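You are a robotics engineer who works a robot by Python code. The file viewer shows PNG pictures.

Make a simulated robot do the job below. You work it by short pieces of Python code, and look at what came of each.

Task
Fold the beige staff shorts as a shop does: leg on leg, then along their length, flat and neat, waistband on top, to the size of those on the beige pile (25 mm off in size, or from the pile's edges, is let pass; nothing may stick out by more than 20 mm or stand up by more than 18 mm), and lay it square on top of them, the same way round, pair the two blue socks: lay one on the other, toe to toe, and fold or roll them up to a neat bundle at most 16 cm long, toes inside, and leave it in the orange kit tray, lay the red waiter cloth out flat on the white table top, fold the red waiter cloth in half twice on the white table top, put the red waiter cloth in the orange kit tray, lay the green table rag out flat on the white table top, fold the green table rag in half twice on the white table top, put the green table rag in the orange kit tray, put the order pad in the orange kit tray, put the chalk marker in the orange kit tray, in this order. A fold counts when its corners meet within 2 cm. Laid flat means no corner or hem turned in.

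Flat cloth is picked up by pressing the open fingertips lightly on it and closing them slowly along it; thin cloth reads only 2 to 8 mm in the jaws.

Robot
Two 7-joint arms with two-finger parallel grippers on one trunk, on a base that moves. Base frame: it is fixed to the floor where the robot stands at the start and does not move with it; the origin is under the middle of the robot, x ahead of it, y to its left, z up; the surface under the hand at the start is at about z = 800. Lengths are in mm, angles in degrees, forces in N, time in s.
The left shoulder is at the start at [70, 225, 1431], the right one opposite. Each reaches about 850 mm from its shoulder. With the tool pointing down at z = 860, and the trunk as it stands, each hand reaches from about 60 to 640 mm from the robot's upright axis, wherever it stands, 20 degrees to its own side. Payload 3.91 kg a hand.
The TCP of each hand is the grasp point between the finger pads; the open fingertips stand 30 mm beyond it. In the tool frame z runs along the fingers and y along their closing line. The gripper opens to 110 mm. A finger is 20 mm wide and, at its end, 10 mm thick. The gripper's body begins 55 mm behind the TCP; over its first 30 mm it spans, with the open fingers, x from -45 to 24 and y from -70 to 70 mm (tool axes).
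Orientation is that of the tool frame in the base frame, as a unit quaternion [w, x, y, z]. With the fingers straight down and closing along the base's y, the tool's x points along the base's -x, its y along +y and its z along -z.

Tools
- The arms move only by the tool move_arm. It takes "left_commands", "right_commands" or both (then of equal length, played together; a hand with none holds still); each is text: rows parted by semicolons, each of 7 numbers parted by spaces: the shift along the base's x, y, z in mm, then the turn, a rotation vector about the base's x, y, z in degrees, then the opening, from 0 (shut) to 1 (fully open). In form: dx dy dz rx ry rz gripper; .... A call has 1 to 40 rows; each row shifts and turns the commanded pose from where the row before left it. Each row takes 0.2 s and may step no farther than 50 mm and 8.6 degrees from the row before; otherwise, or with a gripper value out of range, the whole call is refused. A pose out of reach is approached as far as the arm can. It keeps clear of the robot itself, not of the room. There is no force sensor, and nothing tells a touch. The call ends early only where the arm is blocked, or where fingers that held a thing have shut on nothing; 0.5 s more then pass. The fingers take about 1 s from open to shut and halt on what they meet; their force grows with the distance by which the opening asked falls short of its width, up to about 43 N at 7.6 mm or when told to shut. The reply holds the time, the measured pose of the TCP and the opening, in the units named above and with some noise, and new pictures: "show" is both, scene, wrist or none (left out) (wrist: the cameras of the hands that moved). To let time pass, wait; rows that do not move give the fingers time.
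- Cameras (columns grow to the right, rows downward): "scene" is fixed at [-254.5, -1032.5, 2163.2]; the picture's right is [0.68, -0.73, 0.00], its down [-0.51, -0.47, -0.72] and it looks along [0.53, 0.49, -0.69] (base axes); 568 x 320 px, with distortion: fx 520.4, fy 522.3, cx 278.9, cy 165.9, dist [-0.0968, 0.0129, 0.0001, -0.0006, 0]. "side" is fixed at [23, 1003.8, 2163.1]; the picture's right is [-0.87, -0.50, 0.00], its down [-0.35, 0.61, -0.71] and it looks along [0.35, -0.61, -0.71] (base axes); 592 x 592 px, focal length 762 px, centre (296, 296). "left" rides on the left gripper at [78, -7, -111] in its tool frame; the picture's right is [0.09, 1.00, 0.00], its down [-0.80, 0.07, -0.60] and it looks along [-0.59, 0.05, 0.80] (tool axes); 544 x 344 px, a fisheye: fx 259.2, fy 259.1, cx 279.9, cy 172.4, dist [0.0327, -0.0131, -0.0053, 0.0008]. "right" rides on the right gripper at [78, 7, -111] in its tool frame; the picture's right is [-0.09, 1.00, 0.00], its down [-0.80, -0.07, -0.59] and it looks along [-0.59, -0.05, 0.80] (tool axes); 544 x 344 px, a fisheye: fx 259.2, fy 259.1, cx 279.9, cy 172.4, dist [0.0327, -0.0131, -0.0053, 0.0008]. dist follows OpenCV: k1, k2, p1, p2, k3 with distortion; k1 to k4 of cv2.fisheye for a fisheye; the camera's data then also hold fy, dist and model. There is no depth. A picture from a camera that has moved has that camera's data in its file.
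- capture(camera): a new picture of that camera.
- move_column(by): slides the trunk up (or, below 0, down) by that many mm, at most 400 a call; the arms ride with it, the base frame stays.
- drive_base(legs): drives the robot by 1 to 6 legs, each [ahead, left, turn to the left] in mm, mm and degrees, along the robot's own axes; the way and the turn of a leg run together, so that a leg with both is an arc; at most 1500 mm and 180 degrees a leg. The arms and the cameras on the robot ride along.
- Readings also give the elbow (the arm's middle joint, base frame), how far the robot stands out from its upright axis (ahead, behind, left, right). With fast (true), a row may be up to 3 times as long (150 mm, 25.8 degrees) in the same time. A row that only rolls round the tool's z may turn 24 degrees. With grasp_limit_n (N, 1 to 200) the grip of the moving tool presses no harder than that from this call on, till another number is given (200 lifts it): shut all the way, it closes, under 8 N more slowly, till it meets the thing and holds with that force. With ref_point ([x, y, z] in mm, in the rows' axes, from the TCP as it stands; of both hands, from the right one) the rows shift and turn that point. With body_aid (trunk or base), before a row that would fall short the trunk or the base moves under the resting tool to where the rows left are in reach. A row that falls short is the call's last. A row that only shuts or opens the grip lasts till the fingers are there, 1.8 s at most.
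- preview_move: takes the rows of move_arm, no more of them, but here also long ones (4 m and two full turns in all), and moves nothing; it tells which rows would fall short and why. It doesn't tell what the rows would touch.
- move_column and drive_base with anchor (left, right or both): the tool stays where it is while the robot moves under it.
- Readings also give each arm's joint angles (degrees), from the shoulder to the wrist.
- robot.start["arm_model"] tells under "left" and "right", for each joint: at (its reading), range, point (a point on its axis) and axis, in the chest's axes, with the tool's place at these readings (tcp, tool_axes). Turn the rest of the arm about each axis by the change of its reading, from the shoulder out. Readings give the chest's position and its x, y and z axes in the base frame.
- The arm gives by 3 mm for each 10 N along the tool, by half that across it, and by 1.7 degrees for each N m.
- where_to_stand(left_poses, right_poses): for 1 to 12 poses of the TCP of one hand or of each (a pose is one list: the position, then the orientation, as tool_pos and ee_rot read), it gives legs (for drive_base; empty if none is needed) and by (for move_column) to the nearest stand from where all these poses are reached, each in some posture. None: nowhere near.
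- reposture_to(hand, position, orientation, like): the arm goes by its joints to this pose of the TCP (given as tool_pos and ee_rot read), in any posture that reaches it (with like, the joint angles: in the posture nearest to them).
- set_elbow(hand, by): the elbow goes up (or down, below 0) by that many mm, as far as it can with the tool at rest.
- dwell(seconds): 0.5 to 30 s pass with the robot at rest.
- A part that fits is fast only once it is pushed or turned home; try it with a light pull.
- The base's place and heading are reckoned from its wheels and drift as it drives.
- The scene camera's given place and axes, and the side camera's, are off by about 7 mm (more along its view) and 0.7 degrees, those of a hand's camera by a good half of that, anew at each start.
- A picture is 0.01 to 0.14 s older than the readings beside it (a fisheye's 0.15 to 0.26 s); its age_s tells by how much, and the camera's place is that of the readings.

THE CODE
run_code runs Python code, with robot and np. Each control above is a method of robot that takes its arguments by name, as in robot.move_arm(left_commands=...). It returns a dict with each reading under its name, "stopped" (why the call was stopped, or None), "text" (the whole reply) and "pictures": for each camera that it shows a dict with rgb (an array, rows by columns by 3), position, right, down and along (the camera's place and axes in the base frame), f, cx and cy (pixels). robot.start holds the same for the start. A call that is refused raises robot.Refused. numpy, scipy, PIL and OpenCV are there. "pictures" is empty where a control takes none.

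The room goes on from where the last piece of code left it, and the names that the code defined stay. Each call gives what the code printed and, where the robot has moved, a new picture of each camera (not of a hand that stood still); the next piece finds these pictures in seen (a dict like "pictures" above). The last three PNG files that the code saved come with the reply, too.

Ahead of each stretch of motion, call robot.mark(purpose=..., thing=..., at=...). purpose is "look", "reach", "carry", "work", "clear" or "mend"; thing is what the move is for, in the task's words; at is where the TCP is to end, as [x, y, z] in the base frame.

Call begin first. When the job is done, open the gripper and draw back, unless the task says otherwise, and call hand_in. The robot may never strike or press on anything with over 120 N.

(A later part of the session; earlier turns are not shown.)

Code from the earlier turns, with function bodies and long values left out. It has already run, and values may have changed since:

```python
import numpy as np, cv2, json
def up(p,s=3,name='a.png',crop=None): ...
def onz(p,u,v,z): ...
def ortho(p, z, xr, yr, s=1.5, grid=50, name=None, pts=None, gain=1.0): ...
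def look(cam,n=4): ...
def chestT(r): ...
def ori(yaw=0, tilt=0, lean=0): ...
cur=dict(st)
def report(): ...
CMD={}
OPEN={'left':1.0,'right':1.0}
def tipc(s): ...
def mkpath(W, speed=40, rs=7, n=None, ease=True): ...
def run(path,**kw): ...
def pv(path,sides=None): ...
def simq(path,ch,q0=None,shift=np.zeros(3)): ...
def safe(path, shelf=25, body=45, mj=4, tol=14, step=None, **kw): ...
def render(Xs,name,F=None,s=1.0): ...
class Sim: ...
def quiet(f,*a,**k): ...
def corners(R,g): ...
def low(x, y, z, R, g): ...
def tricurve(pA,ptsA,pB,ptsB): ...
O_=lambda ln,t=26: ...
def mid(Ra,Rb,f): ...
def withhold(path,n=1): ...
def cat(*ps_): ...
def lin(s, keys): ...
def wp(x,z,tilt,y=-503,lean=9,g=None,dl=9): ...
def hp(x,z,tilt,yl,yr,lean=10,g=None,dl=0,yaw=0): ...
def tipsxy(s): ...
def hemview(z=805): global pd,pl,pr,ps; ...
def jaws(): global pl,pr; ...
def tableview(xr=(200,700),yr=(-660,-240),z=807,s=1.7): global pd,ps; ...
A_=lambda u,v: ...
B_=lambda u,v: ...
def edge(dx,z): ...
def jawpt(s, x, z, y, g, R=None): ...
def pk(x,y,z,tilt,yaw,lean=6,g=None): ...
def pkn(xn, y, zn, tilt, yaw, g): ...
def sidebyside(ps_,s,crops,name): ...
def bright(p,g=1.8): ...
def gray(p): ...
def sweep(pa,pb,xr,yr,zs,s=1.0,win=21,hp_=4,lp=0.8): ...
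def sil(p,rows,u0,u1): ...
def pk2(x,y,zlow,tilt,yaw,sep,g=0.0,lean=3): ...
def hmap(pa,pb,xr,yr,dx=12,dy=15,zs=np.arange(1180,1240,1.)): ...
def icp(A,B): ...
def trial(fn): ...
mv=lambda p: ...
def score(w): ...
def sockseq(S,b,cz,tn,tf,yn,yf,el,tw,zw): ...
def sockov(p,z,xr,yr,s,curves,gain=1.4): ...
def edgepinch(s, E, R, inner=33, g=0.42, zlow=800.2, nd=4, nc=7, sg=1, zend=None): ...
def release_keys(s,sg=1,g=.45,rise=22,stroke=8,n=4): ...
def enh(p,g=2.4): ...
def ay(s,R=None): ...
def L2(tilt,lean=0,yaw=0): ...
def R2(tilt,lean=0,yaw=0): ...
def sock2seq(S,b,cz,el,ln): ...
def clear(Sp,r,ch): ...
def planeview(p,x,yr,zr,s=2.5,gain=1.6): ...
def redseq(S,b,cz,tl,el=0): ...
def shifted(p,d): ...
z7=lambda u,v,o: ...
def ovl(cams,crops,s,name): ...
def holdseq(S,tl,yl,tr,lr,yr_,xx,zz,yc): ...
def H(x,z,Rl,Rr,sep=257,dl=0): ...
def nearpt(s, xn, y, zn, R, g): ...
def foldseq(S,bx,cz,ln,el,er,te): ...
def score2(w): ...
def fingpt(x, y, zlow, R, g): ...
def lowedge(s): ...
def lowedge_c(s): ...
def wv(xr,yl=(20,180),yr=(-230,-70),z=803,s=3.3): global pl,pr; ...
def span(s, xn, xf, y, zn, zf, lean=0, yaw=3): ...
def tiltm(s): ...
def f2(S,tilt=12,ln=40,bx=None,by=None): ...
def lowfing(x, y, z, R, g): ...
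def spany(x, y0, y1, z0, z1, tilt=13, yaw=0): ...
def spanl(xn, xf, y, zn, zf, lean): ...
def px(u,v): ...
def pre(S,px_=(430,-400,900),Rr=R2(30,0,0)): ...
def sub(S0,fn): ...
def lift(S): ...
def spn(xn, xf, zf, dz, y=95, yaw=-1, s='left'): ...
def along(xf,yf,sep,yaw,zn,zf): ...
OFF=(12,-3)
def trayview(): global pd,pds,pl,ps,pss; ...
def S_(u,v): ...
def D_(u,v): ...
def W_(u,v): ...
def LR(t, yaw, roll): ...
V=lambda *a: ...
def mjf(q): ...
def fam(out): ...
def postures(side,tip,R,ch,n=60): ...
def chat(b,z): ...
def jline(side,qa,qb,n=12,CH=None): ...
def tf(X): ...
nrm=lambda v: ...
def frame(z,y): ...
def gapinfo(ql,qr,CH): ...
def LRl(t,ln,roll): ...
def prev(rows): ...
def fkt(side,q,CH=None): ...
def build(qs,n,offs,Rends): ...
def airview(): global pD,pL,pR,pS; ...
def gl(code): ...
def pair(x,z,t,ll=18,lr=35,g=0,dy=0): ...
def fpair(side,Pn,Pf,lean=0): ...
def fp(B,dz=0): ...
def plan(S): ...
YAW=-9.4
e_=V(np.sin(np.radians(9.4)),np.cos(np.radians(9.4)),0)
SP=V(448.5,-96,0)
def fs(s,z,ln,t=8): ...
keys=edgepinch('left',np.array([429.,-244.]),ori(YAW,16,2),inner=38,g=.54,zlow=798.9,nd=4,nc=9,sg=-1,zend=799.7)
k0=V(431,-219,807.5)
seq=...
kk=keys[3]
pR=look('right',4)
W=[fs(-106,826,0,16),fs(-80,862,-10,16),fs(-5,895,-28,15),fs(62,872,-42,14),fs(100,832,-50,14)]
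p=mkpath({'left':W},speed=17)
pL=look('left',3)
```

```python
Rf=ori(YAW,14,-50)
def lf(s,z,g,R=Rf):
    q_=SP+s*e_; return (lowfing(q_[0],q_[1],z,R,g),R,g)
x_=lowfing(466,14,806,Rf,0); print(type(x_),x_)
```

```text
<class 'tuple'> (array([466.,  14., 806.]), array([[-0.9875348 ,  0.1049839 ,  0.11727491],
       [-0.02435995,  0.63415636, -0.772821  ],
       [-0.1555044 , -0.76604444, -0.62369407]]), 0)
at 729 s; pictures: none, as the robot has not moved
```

```python
Rf=ori(YAW,14,-46)
def lf(s,z,g,R=Rf):
    q_=SP+s*e_; return lowfing(q_[0],q_[1],z,R,g)
W=[lf(112,813,0)+(3,),lf(112,813,.22)+(2,),lf(150,814,.25)+(3,),lf(172,835,.25)+(2,)]
p=lin('left',W); print(simq(p,chestT(cur)))
r=run(p)
p=mkpath({'left':[(V(470,55,880),ori(YAW,10,-25),.3),(V(455,15,885),ori(YAW,8,0),.3)]},speed=25)
robot.mark(purpose='clear',thing='red waiter cloth',at=[451,15,915])
r=safe(p,mj=-3,tol=45)
pL=look('left',3); ortho(pL,804,(350,570),(-130,110),4,25,'a.png'); up(pL,2.5,'c.png',(40,0,500,220)); tableview((330,590),(-170,130),804,2.8)
```

```text
{'left': ([146, 19, 389, 99], 44, 0, [63, 43, -96, 51, -39, 44, 104])}
left tip [475.   66.7 844.3] err [ 0.   2.2 -0.3] w 26.0 q [64, 44, -98, 54, -37, 43, 106]
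left tip [454.6  16.8 885.2] err [-0.5  1.4  0.2] w 34.0 q [83, 35, -106, 82, -63, -9, 127]
at 734 s; pictures: scene, left, side, a.png, c.png, b.png
```

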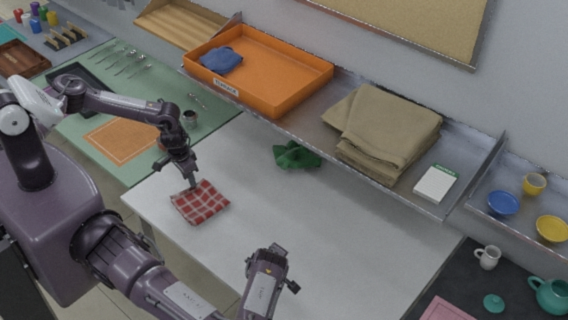

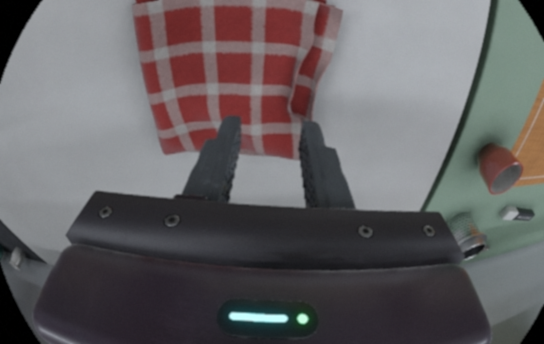

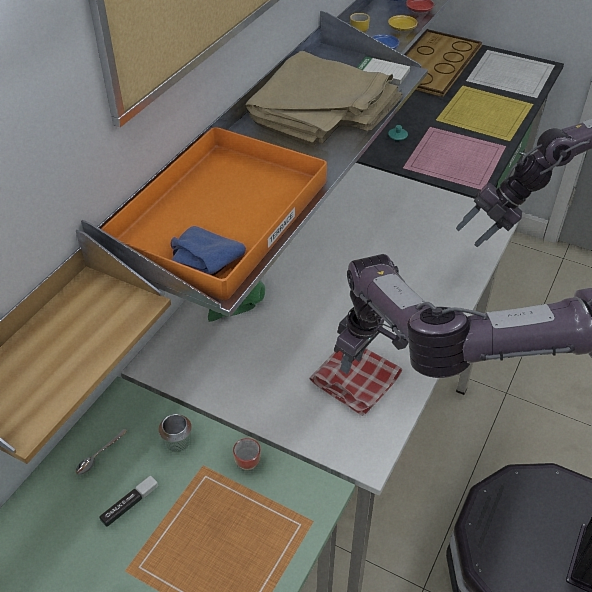

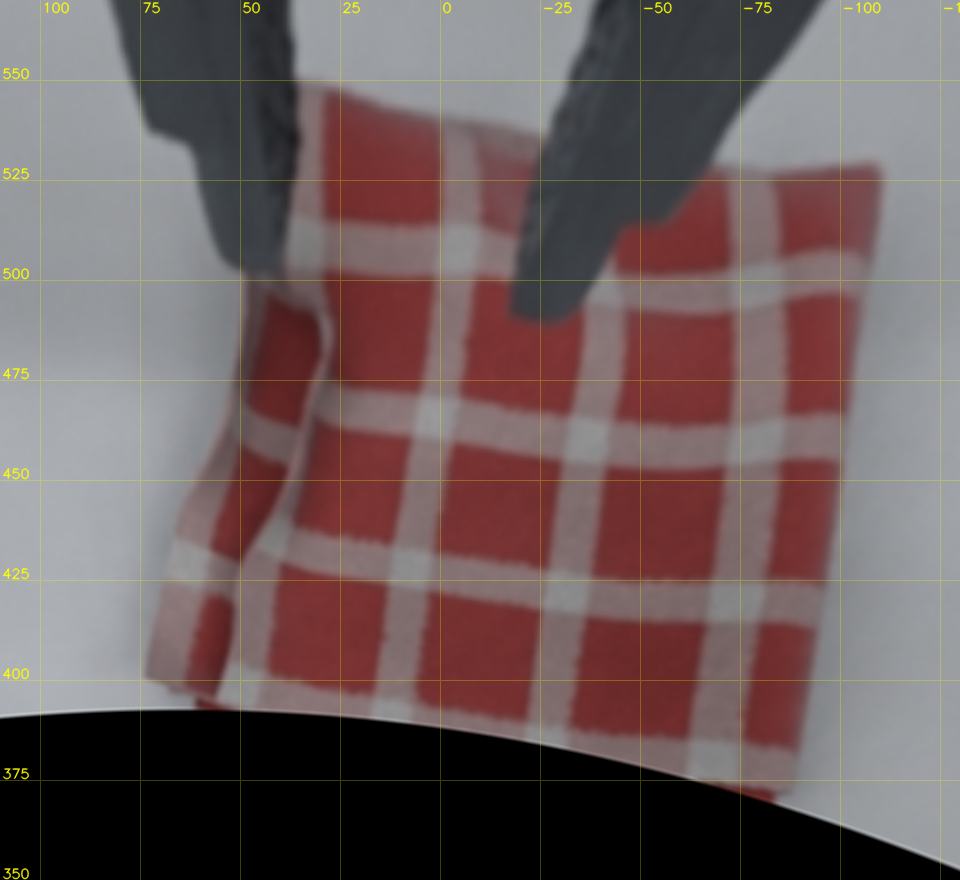

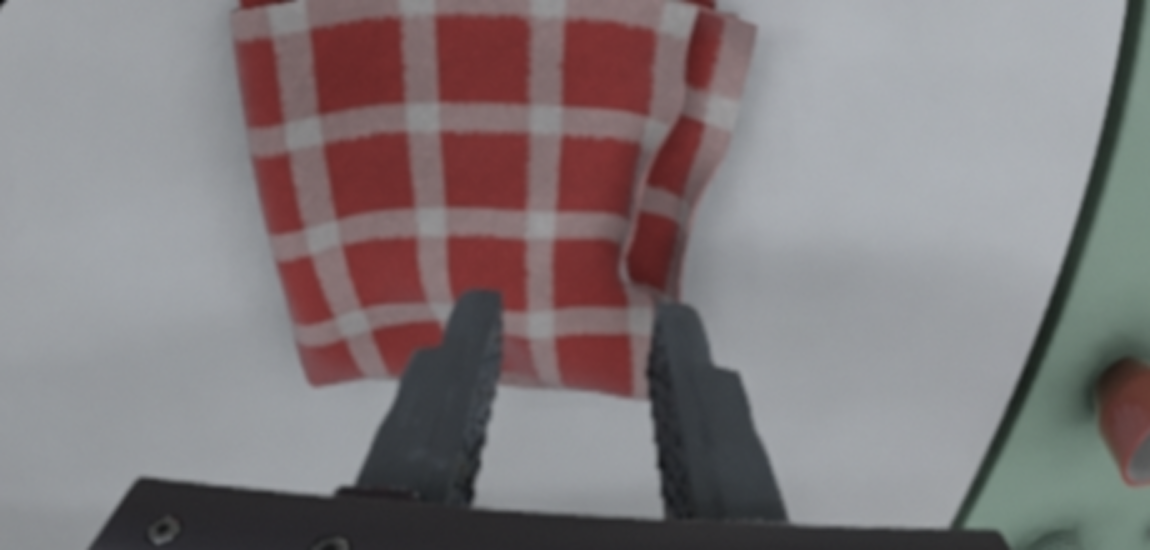

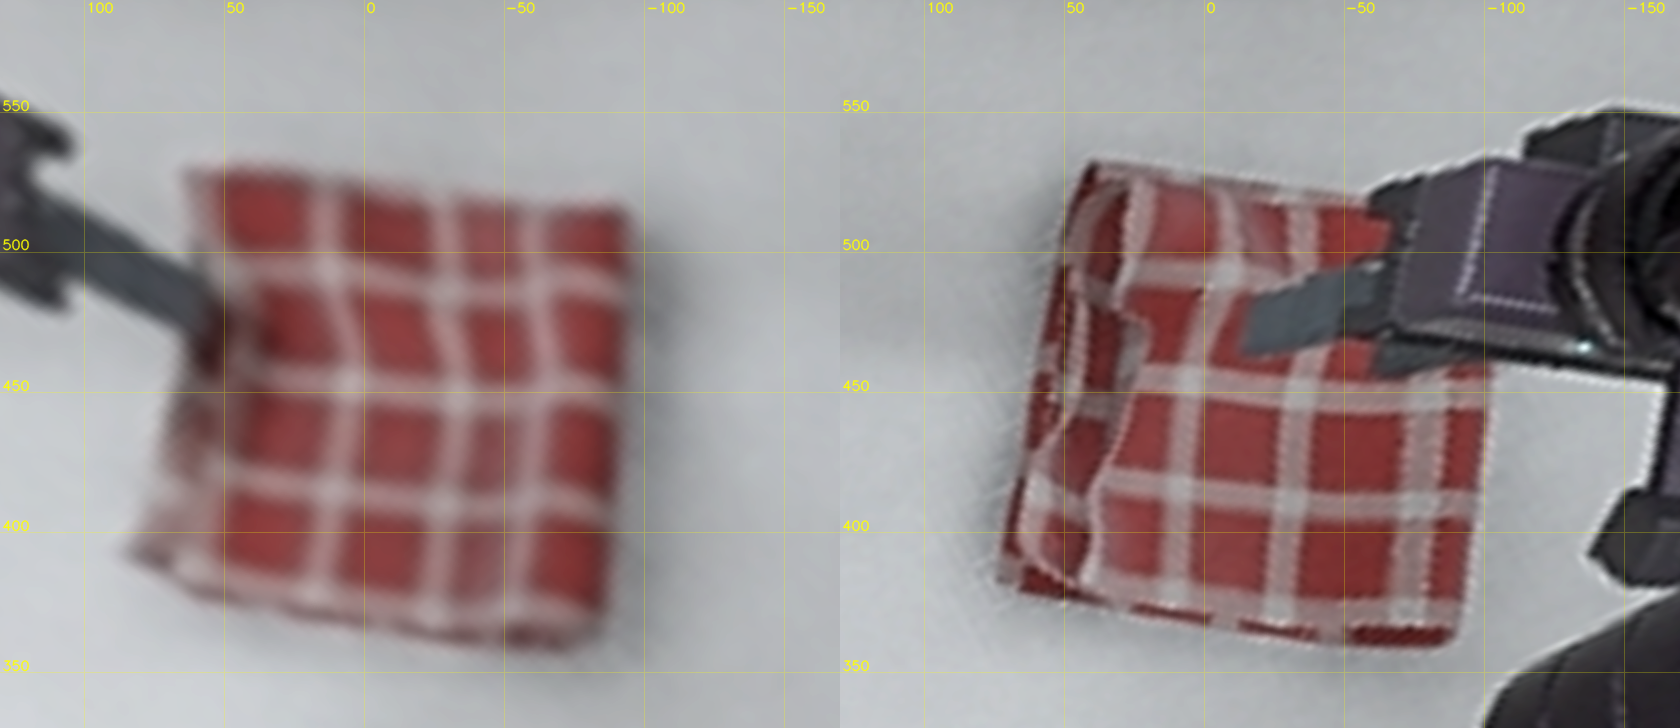

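```python
CH=chestT(cur)
for bx in (-96,-170):
  for yw in (20,32):
    c2=chat([bx,-100,0],1318)
    o=postures('left',V(286,-100+50,803),L2(71,0,-yw),c2,50)
    o=sorted([x for x in o if x[1][1]<90 and x[1][0]<100],key=lambda x:-min(x[0],x[2][3]/2))
    print(bx,yw,[(round(m),np.round(q).astype(int).tolist(),np.round(c_).astype(int).tolist()) for m,q,c_ in o[:2]])
print(np.round(L2(71,0,-25),2).tolist(),np.round(L2(71,25,0),2).tolist())
print(cur['left_joint angles'],cur['right_joint angles'])
```

```text
-96 20 [(48, [-18, 27, -54, 94, 36, 3, -73], [438, 69, 643, 99]), (44, [-15, 29, -59, 94, 40, 2, -70], [438, 69, 643, 99])]
-96 32 [(48, [-8, 39, -64, 96, 32, 4, -65], [433, 51, 638, 99]), (48, [-12, 37, -58, 96, 27, 5, -68], [433, 51, 638, 99])]
-170 20 [(49, [-8, 26, -54, 89, 31, -1, -68], [438, 69, 643, 99]), (45, [-13, 22, -46, 89, 25, 1, -73], [438, 69, 643, 99])]
-170 32 [(55, [4, 37, -66, 89, 27, 1, -57], [433, 51, 638, 99]), (55, [1, 35, -61, 89, 24, 2, -60], [433, 51, 638, 99])]
[[0.42, 0.3, 0.86], [0.91, -0.14, -0.4], [-0.0, 0.95, -0.33]] [[0.4, 0.33, 0.86], [0.91, 0.0, -0.42], [-0.14, 0.95, -0.3]]
[82.6, 34.7, -105.7, 82.1, -63.3, -8.9, 127.2] [19.9, 86.9, -48.2, 120.1, -30.5, -9.2, 15.0]
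at 734 s; pictures: none, as the robot has not moved
```

```python
YC=-109; HS=50; YW=25
def both(x,z,t,g=0,yc=None,hs=None,ln=None,dy=0):
    yc=YC if yc is None else yc; hs=HS if hs is None else hs; ln=YW if ln is None else ln
    return {'left':(V(x,yc+hs+dy,z),L2(t,ln),g),'right':(V(x,yc-hs-dy,z),R2(t,ln),g)}
def seq2(*ks): return {s:[k[s] for k in ks] for s in ('left','right')}
def plan(S):
    S.arms({'left':[(V(436,-18,830),ori(YAW,4,0),.9),(V(436,-18,803),ori(YAW,2,0),.9)]},'press')
    S.arms({'left':[(V(310,-106,803),ori(0,2,0),.9)]},'drag')
    S.arms({'left':[(V(305,-100,840),ori(0,5,0),.9),(V(260,-20,890),mid(ori(0,5,0),L2(50,25),.6),.8),(V(215,-25,850),L2(65,25),.7)],
            'right':[(V(330,-380,930),R2(35,22),.5),(V(270,-280,900),R2(52,25),.6),(V(215,-193,850),R2(65,25),.7)]},'pre')
    S.drive(-96,YC,anchor=('left','right'))
    S.arms(seq2(both(235,803,71,.7,dy=25),both(298,803,71,.7)),'clamp')
    S.arms(seq2(both(300,880,55),both(340,1020,32),both(400,1240,28)),'lift')
    S.col(120)
    S.arms(seq2(both(520,1375,28)),'fwd')
    S.drive(85,YC)
    S.arms(seq2(both(800,1360,22),both(822,1305,19)),'over')
    S.arms(seq2(both(775,1245,17),both(725,1200,17),both(688,1174,19)),'drape')
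w,log=trial(plan); print(w)
for l in log: print(l)
```

```text
{'shelf': 10, 'table': 47, 'body': 70, 'mj': 0, 'err': 0, 'gap': 91}
('press', {'left': ([129, 78, 412, 99], 20, 0, [74, 22, -109, 65, -60, -5, 125])}, 310)
('drag', {'left': ([141, 78, 431, 99], 16, 0, [69, 21, -106, 89, -65, -21, 155])}, 250)
('pre', {'left': ([235, 85, 538, 70], 0, 0, [43, 47, -147, 108, 83, -18, -34]), 'right': ([235, 99, 529, 82], 13, 0, [-10, 41, -78, 109, 50, -7, -62])}, 166)
('drive', {'left': ([428, 99, 710, 99], 0, 0, [39, 38, -141, 107, 84, -25, -40]), 'right': ([465, 99, 710, 97], 31, 0, [-11, 51, -77, 112, 50, -3, -55])}, 164)
('clamp', {'left': ([410, 47, 629, 99], 0, 0, [38, 28, -133, 85, 75, -26, -27]), 'right': ([425, 47, 629, 99], 33, 0, [-2, 37, -74, 92, 44, 1, -51])}, 91)
('lift', {'left': ([220, 56, 476, 99], 11, 0, [113, 47, -84, 117, -70, 6, 71]), 'right': ([220, 56, 476, 81], 0, 0, [95, 44, -62, 116, -84, -1, 68])}, 98)
('col', {'left': ([241, 99, 473, 99], 14, 0, [113, 47, -84, 117, -70, 6, 71]), 'right': ([242, 99, 475, 99], 0, 0, [95, 44, -62, 116, -84, -1, 68])}, 98)
('fwd', {'left': ([242, 99, 356, 99], 14, 0, [112, 35, -89, 88, -67, 10, 54]), 'right': ([241, 99, 356, 99], 0, 0, [98, 34, -68, 86, -80, -1, 47])}, 100)
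('drive', {'left': ([200, 99, 175, 99], 17, 0, [112, 35, -89, 88, -67, 10, 54]), 'right': ([199, 99, 176, 99], 4, 0, [98, 34, -68, 86, -80, -1, 47])}, 100)
('over', {'left': ([170, 99, 35, 99], 15, 0, [106, 3, -108, 27, -65, 36, 32]), 'right': ([140, 99, 35, 99], 4, 0, [103, -1, -95, 13, -75, 27, 17])}, 102)
('drape', {'left': ([11, 99, 44, 99], 17, 0, [89, 35, -90, 87, -58, 1, 47]), 'right': ([10, 99, 44, 99], 2, 0, [65, 31, -54, 84, -78, -18, 35])}, 97)
at 734 s; pictures: none, as the robot has not moved
```

```python
robot.mark(purpose='carry',thing='red waiter cloth',at=[311,-106,833])
p=mkpath({'left':[(V(438,-14,835),ori(YAW,3,0),.9),(V(436,-18,802.6),ori(YAW,0,0),.9)]},speed=16)
r=safe(p,mj=-3,tol=45); print(tiltm('left'))
pL=look('left',3); ortho(pL,804,(350,570),(-130,110),4,25,'a.png'); up(pL,2.5,'c.png',(40,0,500,220))
```

```text
left tip [435.6 -16.  804.4] err [-0.5  1.7  1.8] w 99.1 q [74, 22, -107, 64, -63, -5, 124]
(0.58, array([427.5, -64.9, 803.9]), array([443.7,  32.9, 804.9]))
at 736 s; pictures: scene, left, side, a.png, c.png
```

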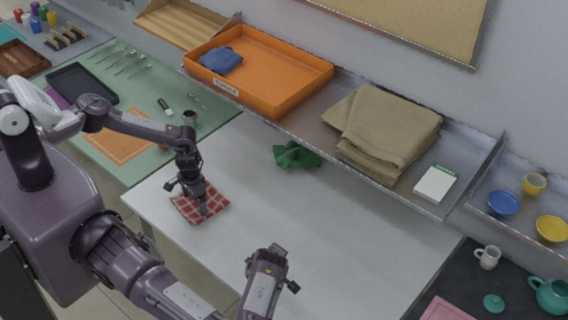

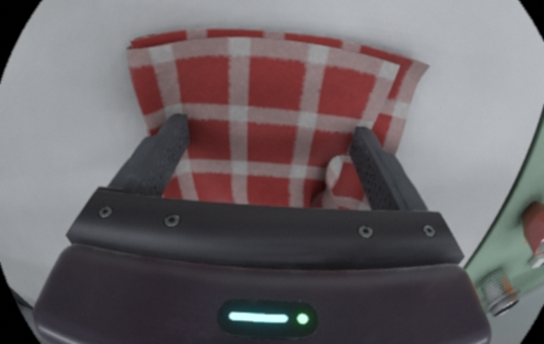

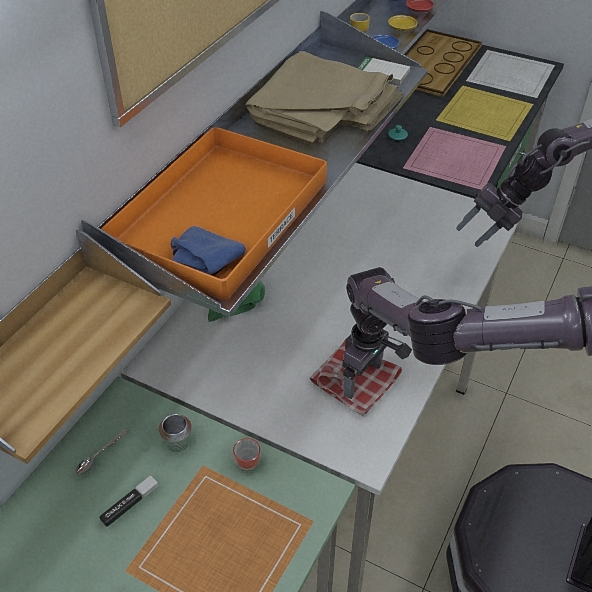

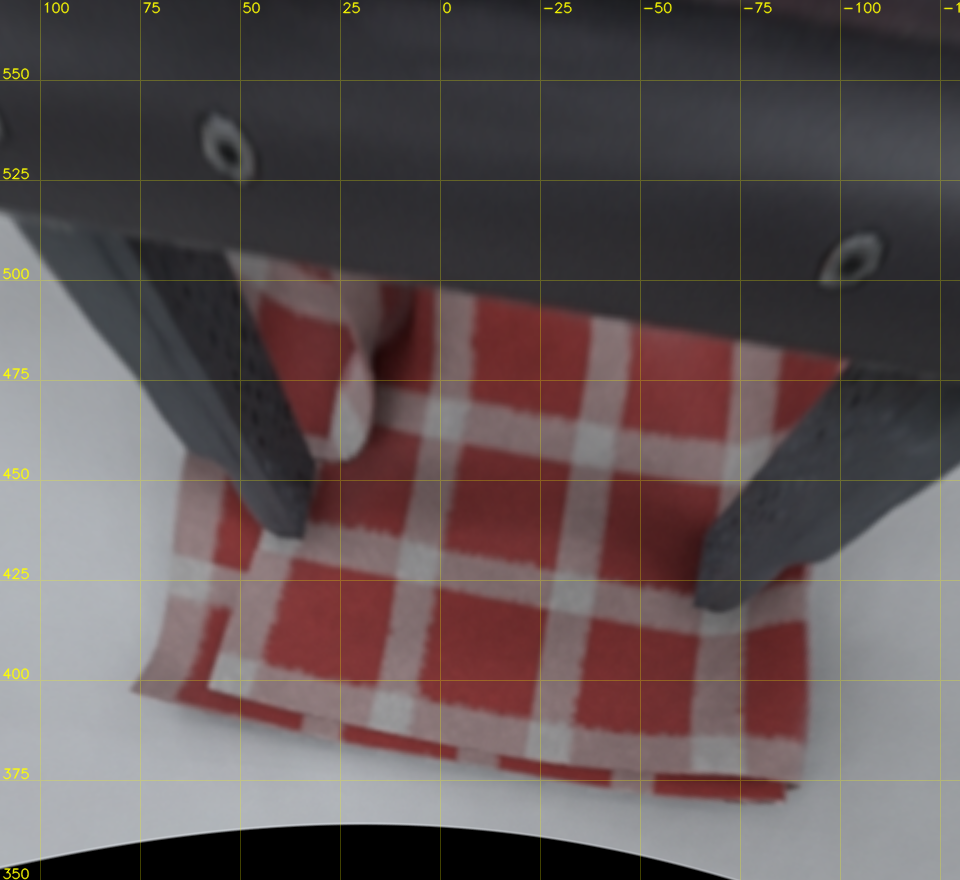

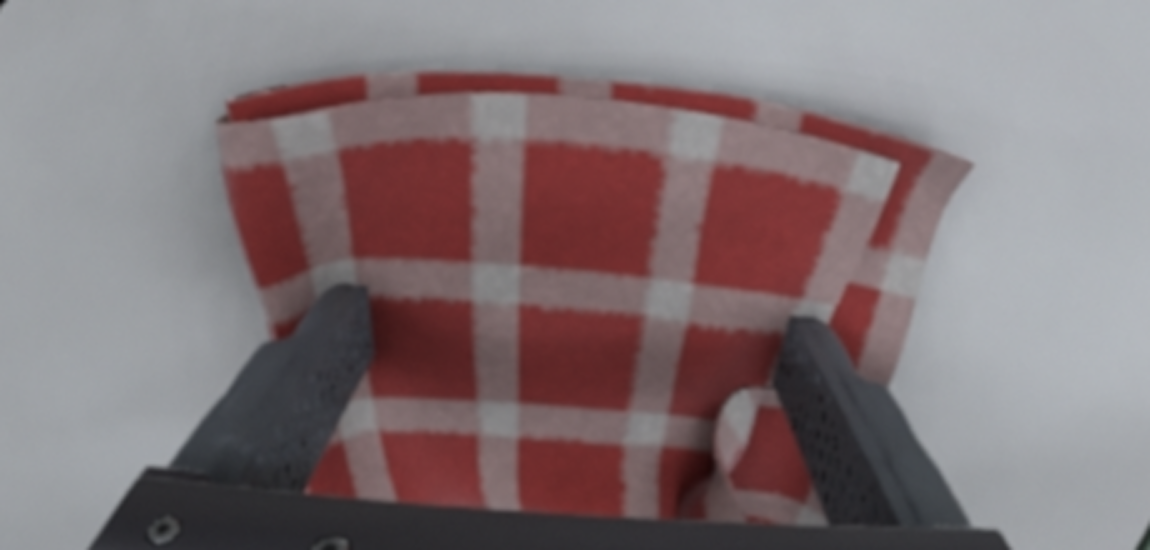

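```python
def fpy(Pa,Pb):
    # left hand, camera toward the robot; Pa = finger on the -y side, Pb = finger on the +y side
    Pa=np.array(Pa,float); Pb=np.array(Pb,float); dd=Pb-Pa; L=np.linalg.norm(dd); y=dd/L
    z=V(0,0,-1); z=nrm(z-y*(z@y))
    return (Pa+Pb)/2,np.column_stack([np.cross(y,z),y,z]),(L-10)/110
Pa=V(467,-48,802.3); Pb0=Pa+44*e_+V(0,0,1.7); Pb1=Pa+108*e_+V(0,0,1.2)
robot.mark(purpose='mend',thing='red waiter cloth',at=[476,5,833])
a0=fpy(Pa,Pb0)
seq=[(tipc('left')+V(0,0,30),CMD['left'][1],.9,2),(a0[0]+V(0,0,30),a0[1],a0[2],4),(a0[0],a0[1],a0[2],3)]
r=run(lin('left',seq)); print(tiltm('left'))
pL=look('left',2); up(pL,2.5,'c.png',(40,0,500,220))
```

```text
left tip [471.  -25.  804.6] err [0.4 1.  1.5] w 33.6 q [74, 12, -109, 50, -64, 0, 121]
(2.65, array([468.3, -41.6, 803.9]), array([473.8,  -8.5, 805.4]))
at 738 s; pictures: scene, left, side, c.png
```

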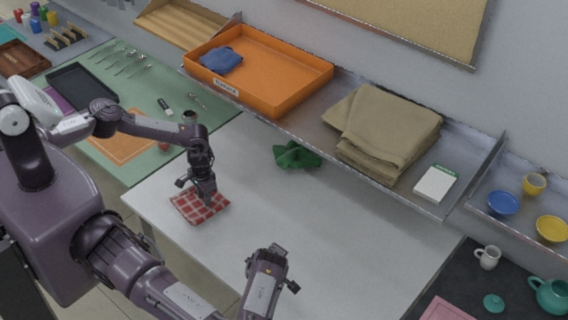

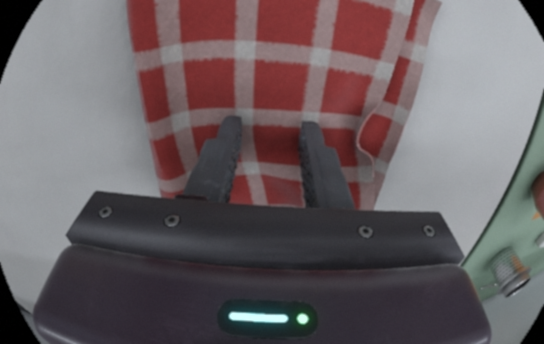

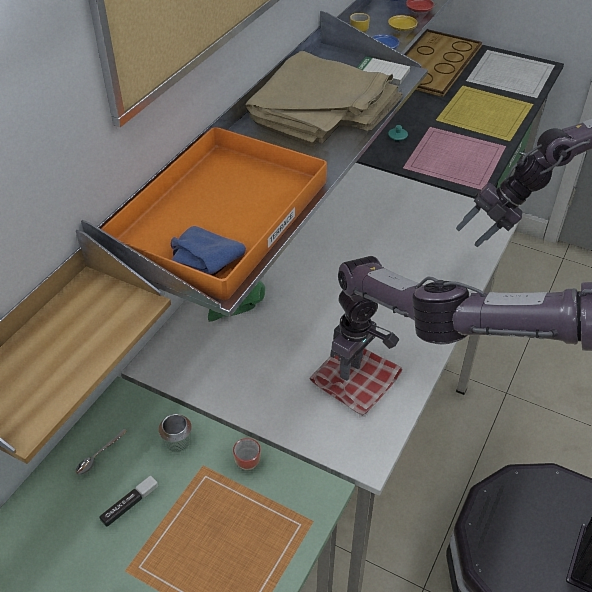

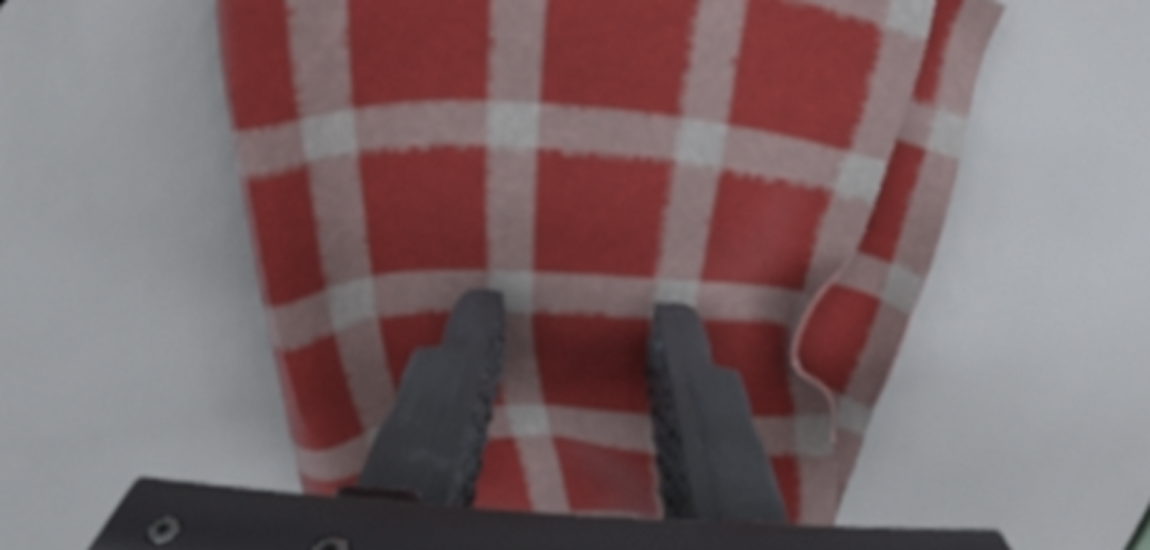

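```python
keys=[]
for sep,dz in ((58,1.4),(72,1.0),(84,.7),(94,.5),(101,.2)):
    a_=fpy(Pa,Pa+sep*e_+V(0,0,dz)); keys.append(a_+(1,))
r=run(lin('left',keys)); print(tiltm('left'))
pL=look('left',3); ortho(pL,804,(350,570),(-130,110),4,25,'a.png'); up(pL,2.5,'c.png',(40,0,500,220))
```

```text
left tip [475.6   1.9 804.3] err [ 0.4 -0.3  1.9] w 90.9 q [74, 16, -109, 50, -63, 2, 117]
(0.8, array([468. , -42.9, 803.7]), array([483.2,  46.7, 804.9]))
at 739 s; pictures: scene, left, side, a.png, c.png
```

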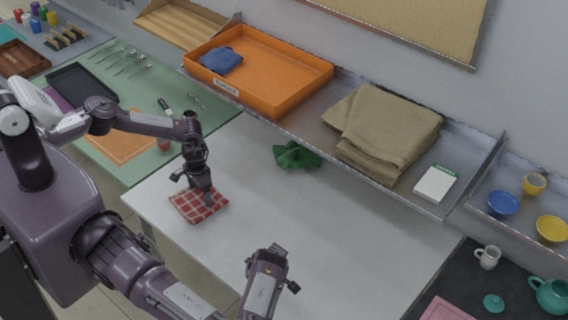

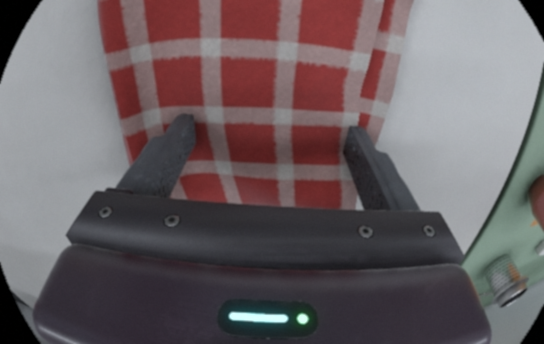

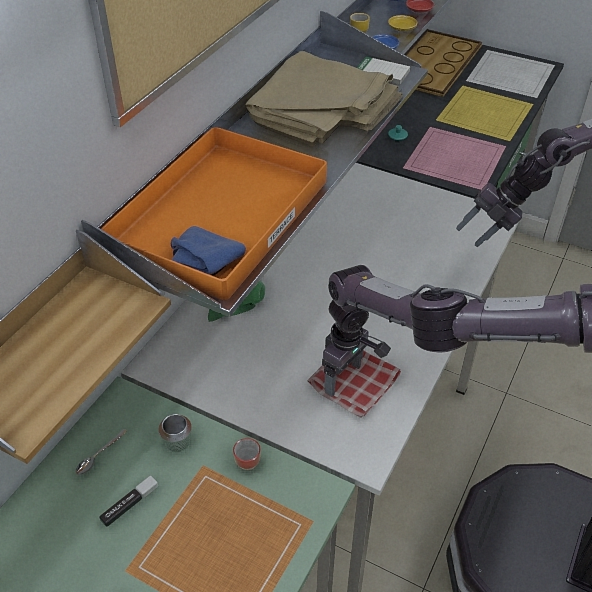

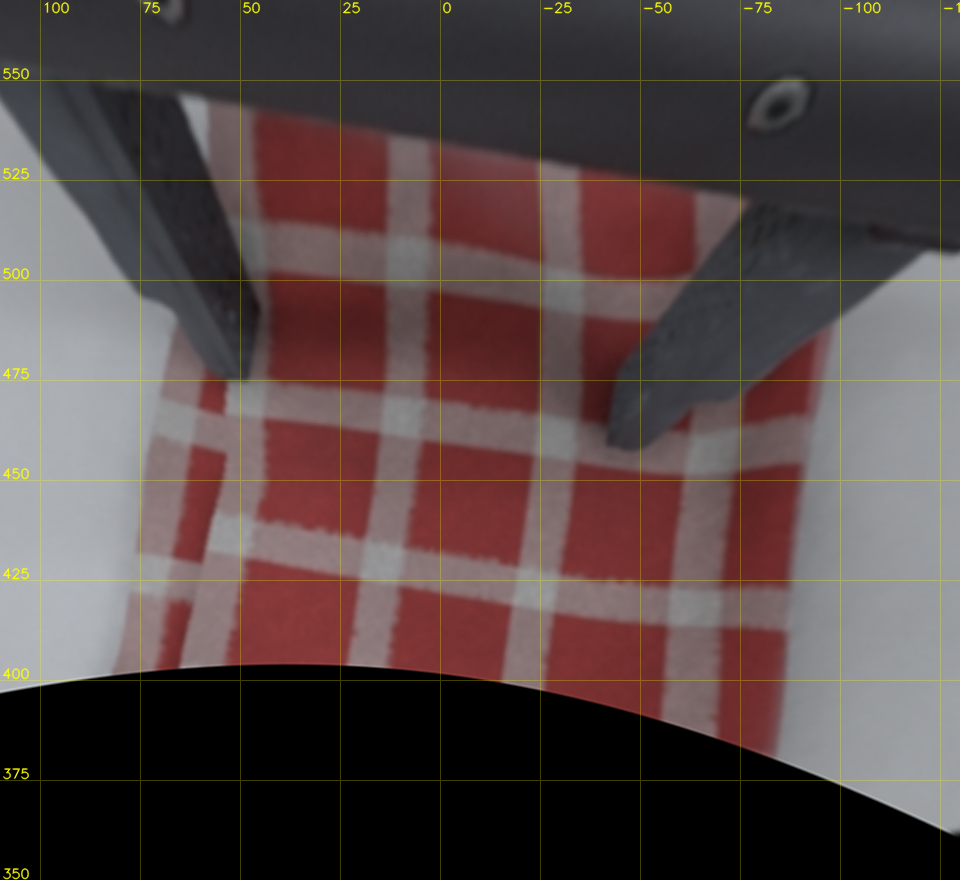

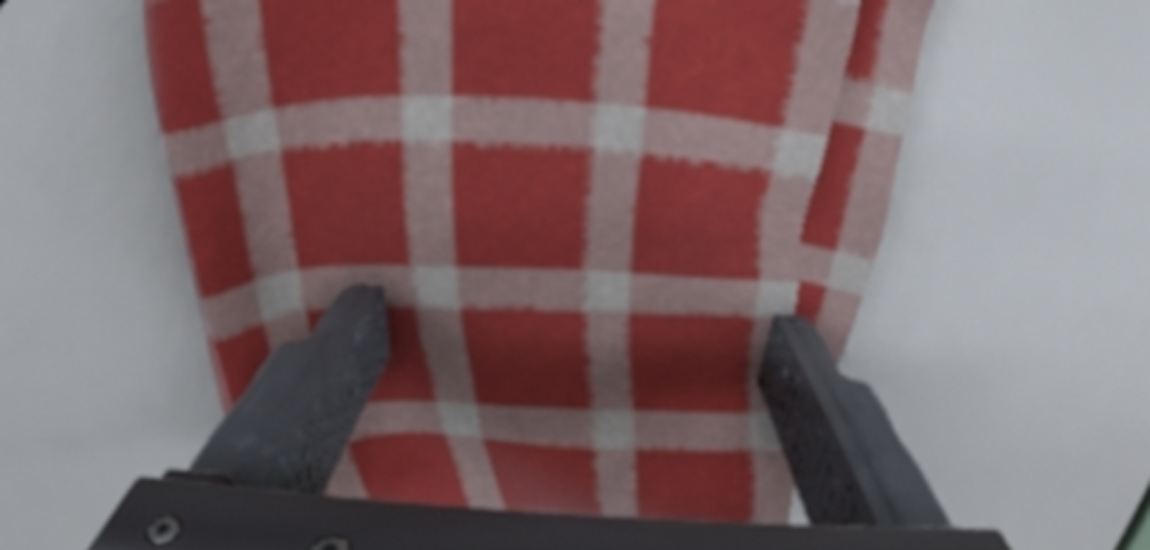

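```python
robot.mark(purpose='carry',thing='red waiter cloth',at=[350,-94,833])
g_=OPEN['left']
p=mkpath({'left':[(V(455,-14,802.4),ori(YAW+1.5,0,-.3),g_),(V(350,-94,802.4),ori(0,0,-.3),g_)]},speed=12)
r=safe(p,mj=-3,tol=45); print(tiltm('left'))
pL=look('left',3); ortho(pL,803,(240,450),(-220,0),4,25,'a.png'); up(pL,2.5,'c.png',(40,0,500,220))
pR=look('right',3); up(pR,4,'b.png',(200,60,480,240))
```

```text
left tip [350.3 -92.1 804.1] err [0.2 1.3 1.7] w 91.1 q [70, 20, -104, 81, -67, -16, 149]
(-0.69, array([350.3, -46.6, 804.6]), array([ 350.3, -137.7,  803.6]))
at 742 s; pictures: scene, left, side, a.png, c.png, b.png
```

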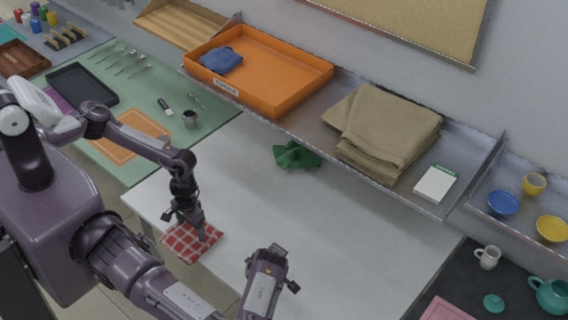

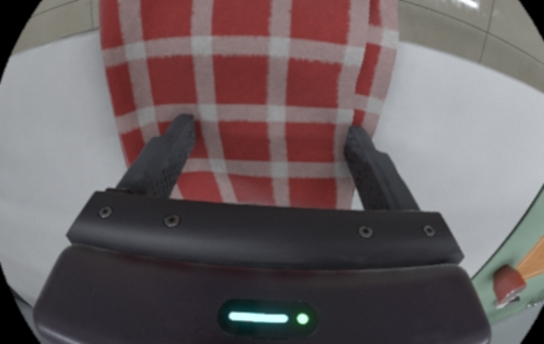

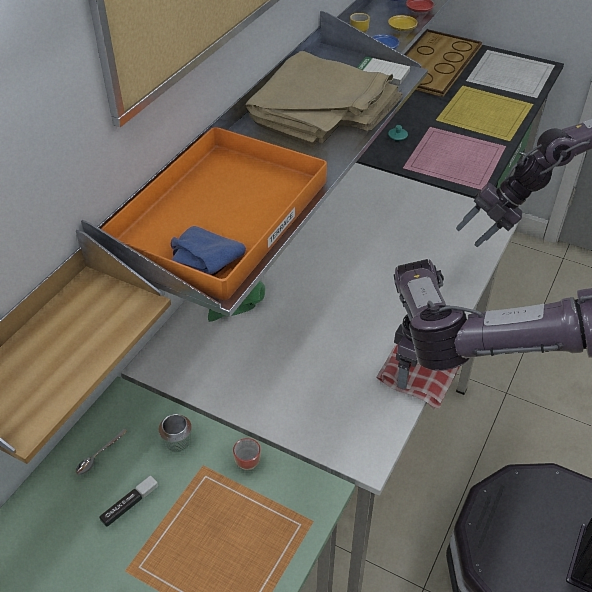

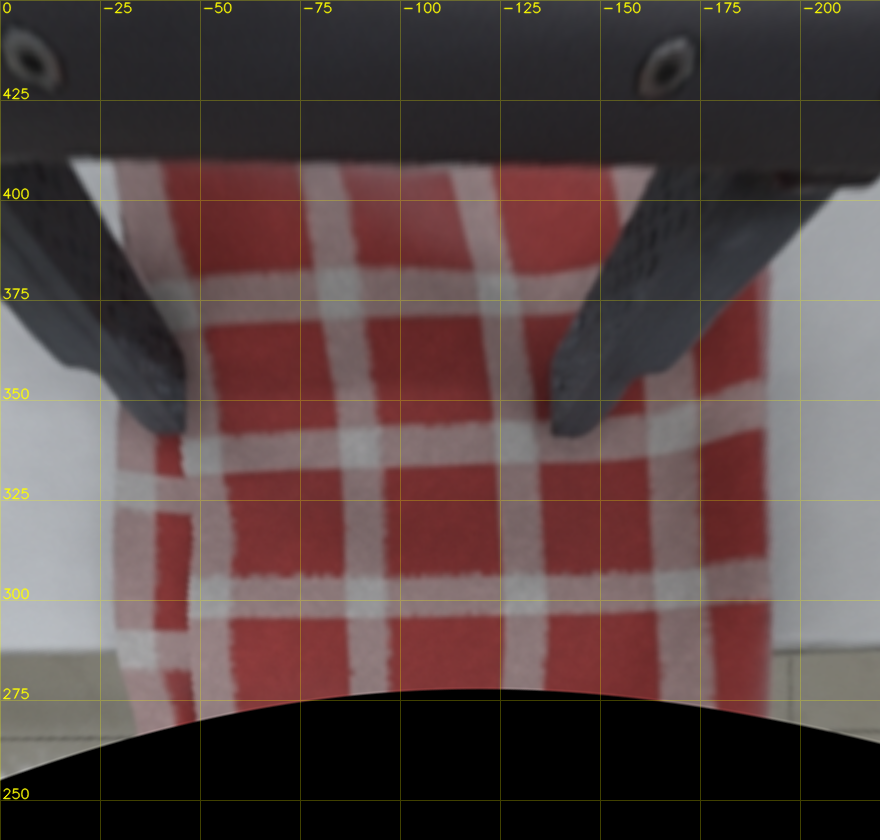

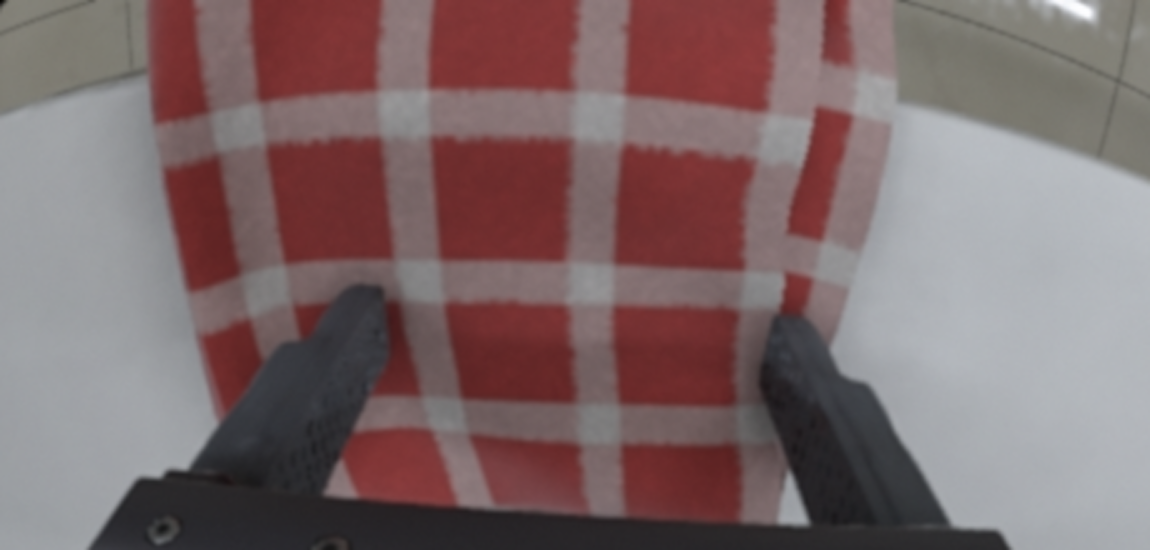

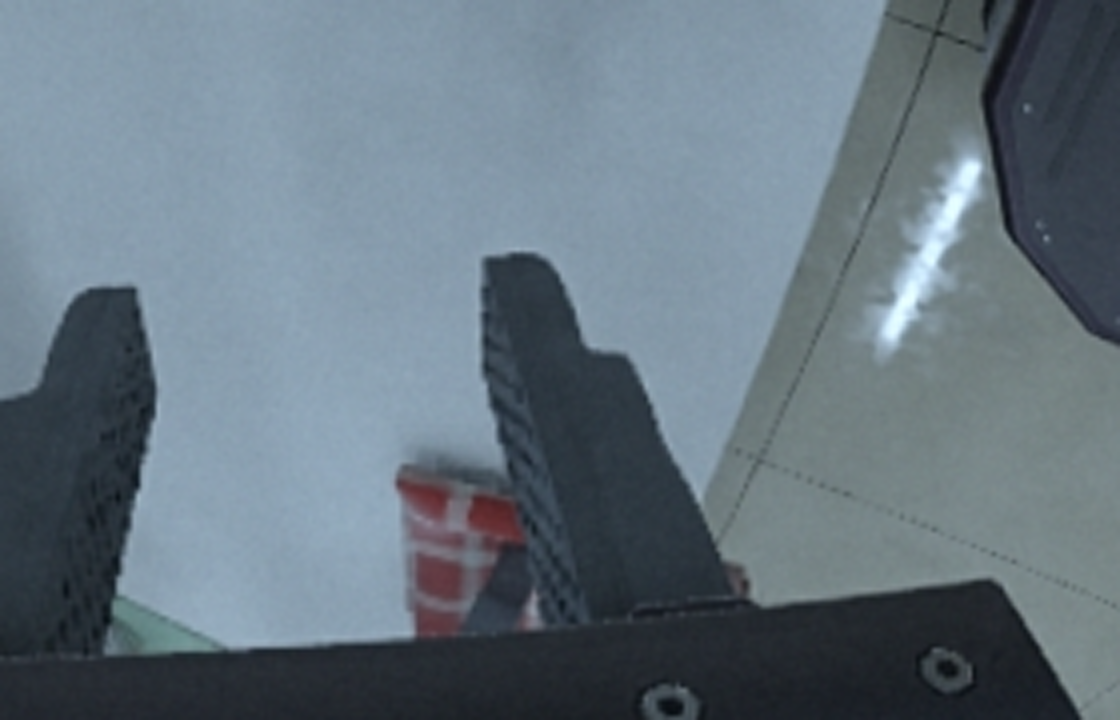

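```python
YC=-111.5; HS=51.5
pre=both(232,815,70,.7,dy=24)
Rl0=CMD['left'][1]; Rr0=CMD['right'][1]
WP={'left':[(V(348,-90,835),Rl0,.85),(V(300,-50,875),mid(Rl0,L2(55,25),.5),.75),(V(250,-32,860),L2(60,25),.7),pre['left']],
    'right':[(V(350,-425,935),R2(33,20),.45),(V(310,-340,915),R2(45,23),.55),(V(255,-235,865),R2(62,25),.7),pre['right']]}
def plan(S):
    S.arms(WP,'pre')
    S.arms(seq2(both(290,803,71,.7)),'clamp')
    S.arms(seq2(both(300,880,55),both(340,1020,34),both(400,1240,32)),'lift')
w,log=trial(plan); print(w)
for l in log: print(l)
p=mkpath(WP,speed=28); print(len(p['left'][0]),str(pv(p))[:300])
```

```text
{'shelf': 190, 'table': 54, 'body': 60, 'mj': 0, 'err': 0, 'gap': 98}
('pre', {'left': ([190, 98, 494, 91], 0, 0, [36, 40, -141, 94, 84, -18, -30]), 'right': ([238, 99, 531, 96], 15, 0, [-8, 35, -78, 97, 51, 1, -59])}, 145)
('clamp', {'left': ([417, 54, 637, 99], 1, 0, [39, 36, -137, 87, 77, -21, -24]), 'right': ([432, 54, 637, 99], 34, 0, [-2, 28, -75, 89, 46, -1, -56])}, 99)
('lift', {'left': ([225, 58, 484, 99], 6, 0, [129, 59, -104, 124, -59, 10, 66]), 'right': ([226, 58, 484, 60], 0, 0, [95, 34, -64, 115, -84, -10, 73])}, 98)
23 every row is in reach
at 742 s; pictures: scene, side
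```

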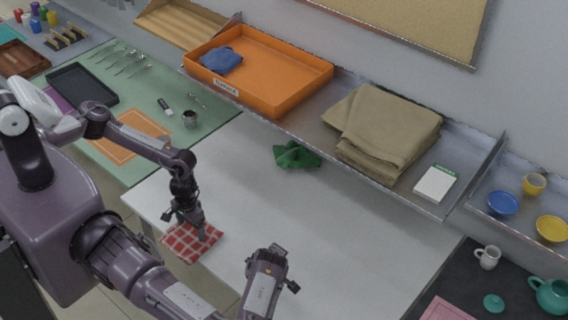

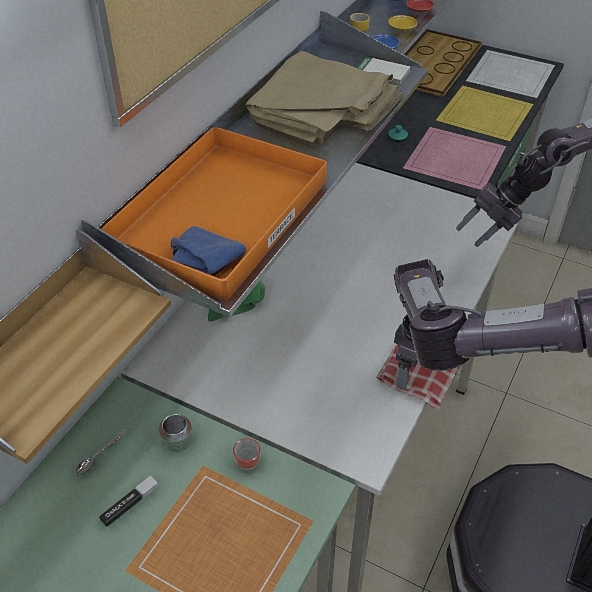

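```python
robot.mark(purpose='reach',thing='red waiter cloth',at=[258,-48,812])
r=safe(p,mj=-3,tol=50); report()
pL=look('left',3); pR=look('right',3)
sidebyside([pL,pR],2.6,[(130,0,430,220),(130,0,430,220)],'b.png')
```

```text
left tip [232.5 -34.6 815. ] err [ 0.4  1.4 -0.2] w 76.2 q [20, 49, -116, 96, 71, -5, -37]
right tip [ 233.1 -187.3  815.5] err [ 1.1 -0.3  0.5] w 77.3 q [-8, 35, -78, 97, 51, 1, -59]
left shelf,table,wall,body [477, 99, 697, 99] elbow [34.0, 273.0, 1117.0]
right shelf,table,wall,body [475, 99, 696, 99] elbow [-55.0, -548.0, 1065.0]
arms 149
at 750 s; pictures: scene, right, left, side, b.png
```

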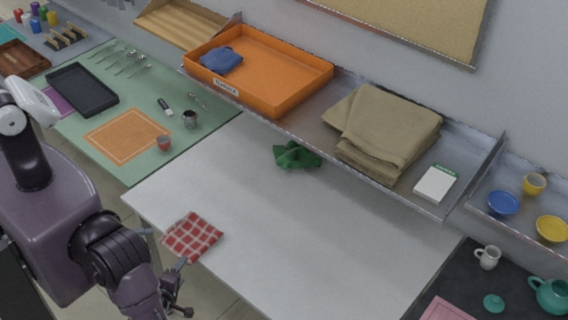

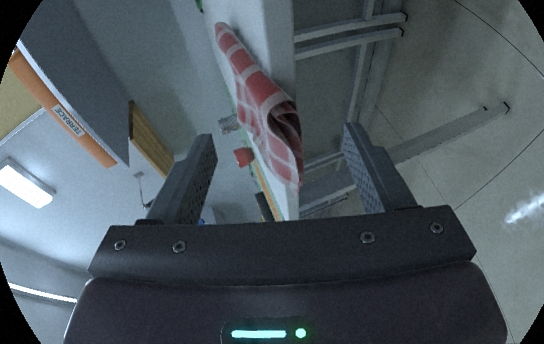

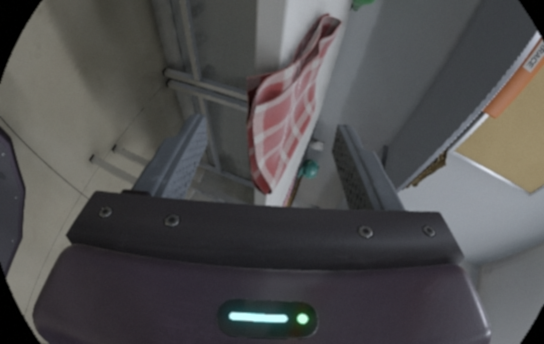

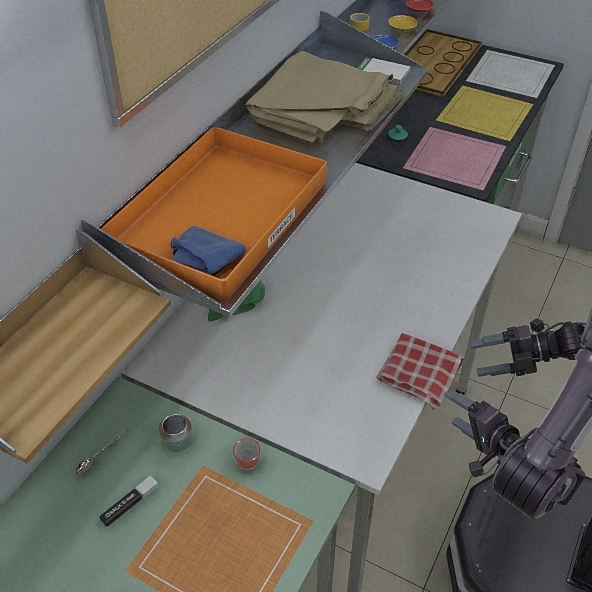

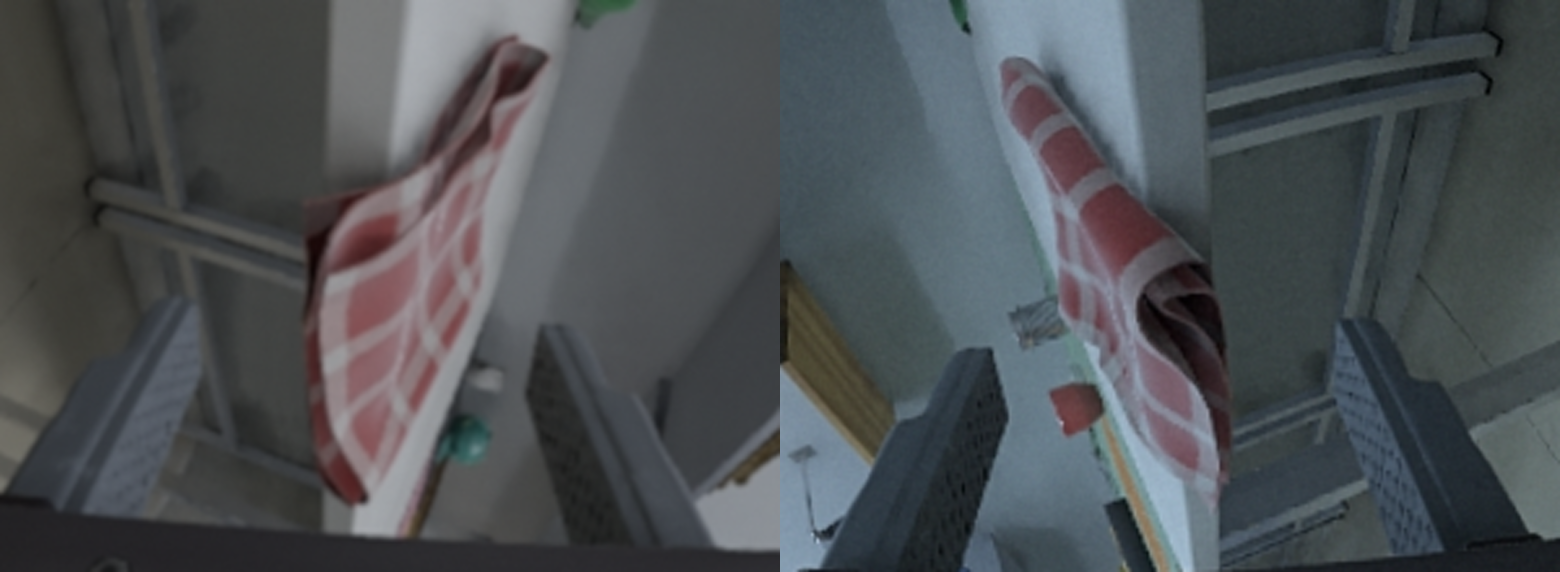

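```python
pL=look('left',5); pD=look('side',6); pS=look('scene',5); pR=look('right',5)
up(pL,12,'a.png',(230,55,310,125)); up(pD,16,'c.png',(405,370,465,415))
sD=shifted(pD,OFF)
# table's upper near edge from the wrist pictures
for nm,pp_,uv in (('L',pL,(130+398/2.6,60/2.6)),('L',pL,(130+388/2.6,160/2.6)),('L',pL,(130+352/2.6,525/2.6)),('R',pR,(130+(1130-780)/2.6,40/2.6)),('R',pR,(130+(1148-780)/2.6,190/2.6)),('R',pR,(130+(1193-780)/2.6,560/2.6))):
    print(nm,np.round(onz(pp_,*uv,800),1))
```

```text
L [281.4   5.8 800. ]
L [282.  -24.6 800. ]
L [ 281.8 -276.6  800. ]
R [ 281.3 -240.9  800. ]
R [ 282.  -196.4  800. ]
R [282.6  93.1 800. ]
at 750 s; pictures: a.png, c.png
```

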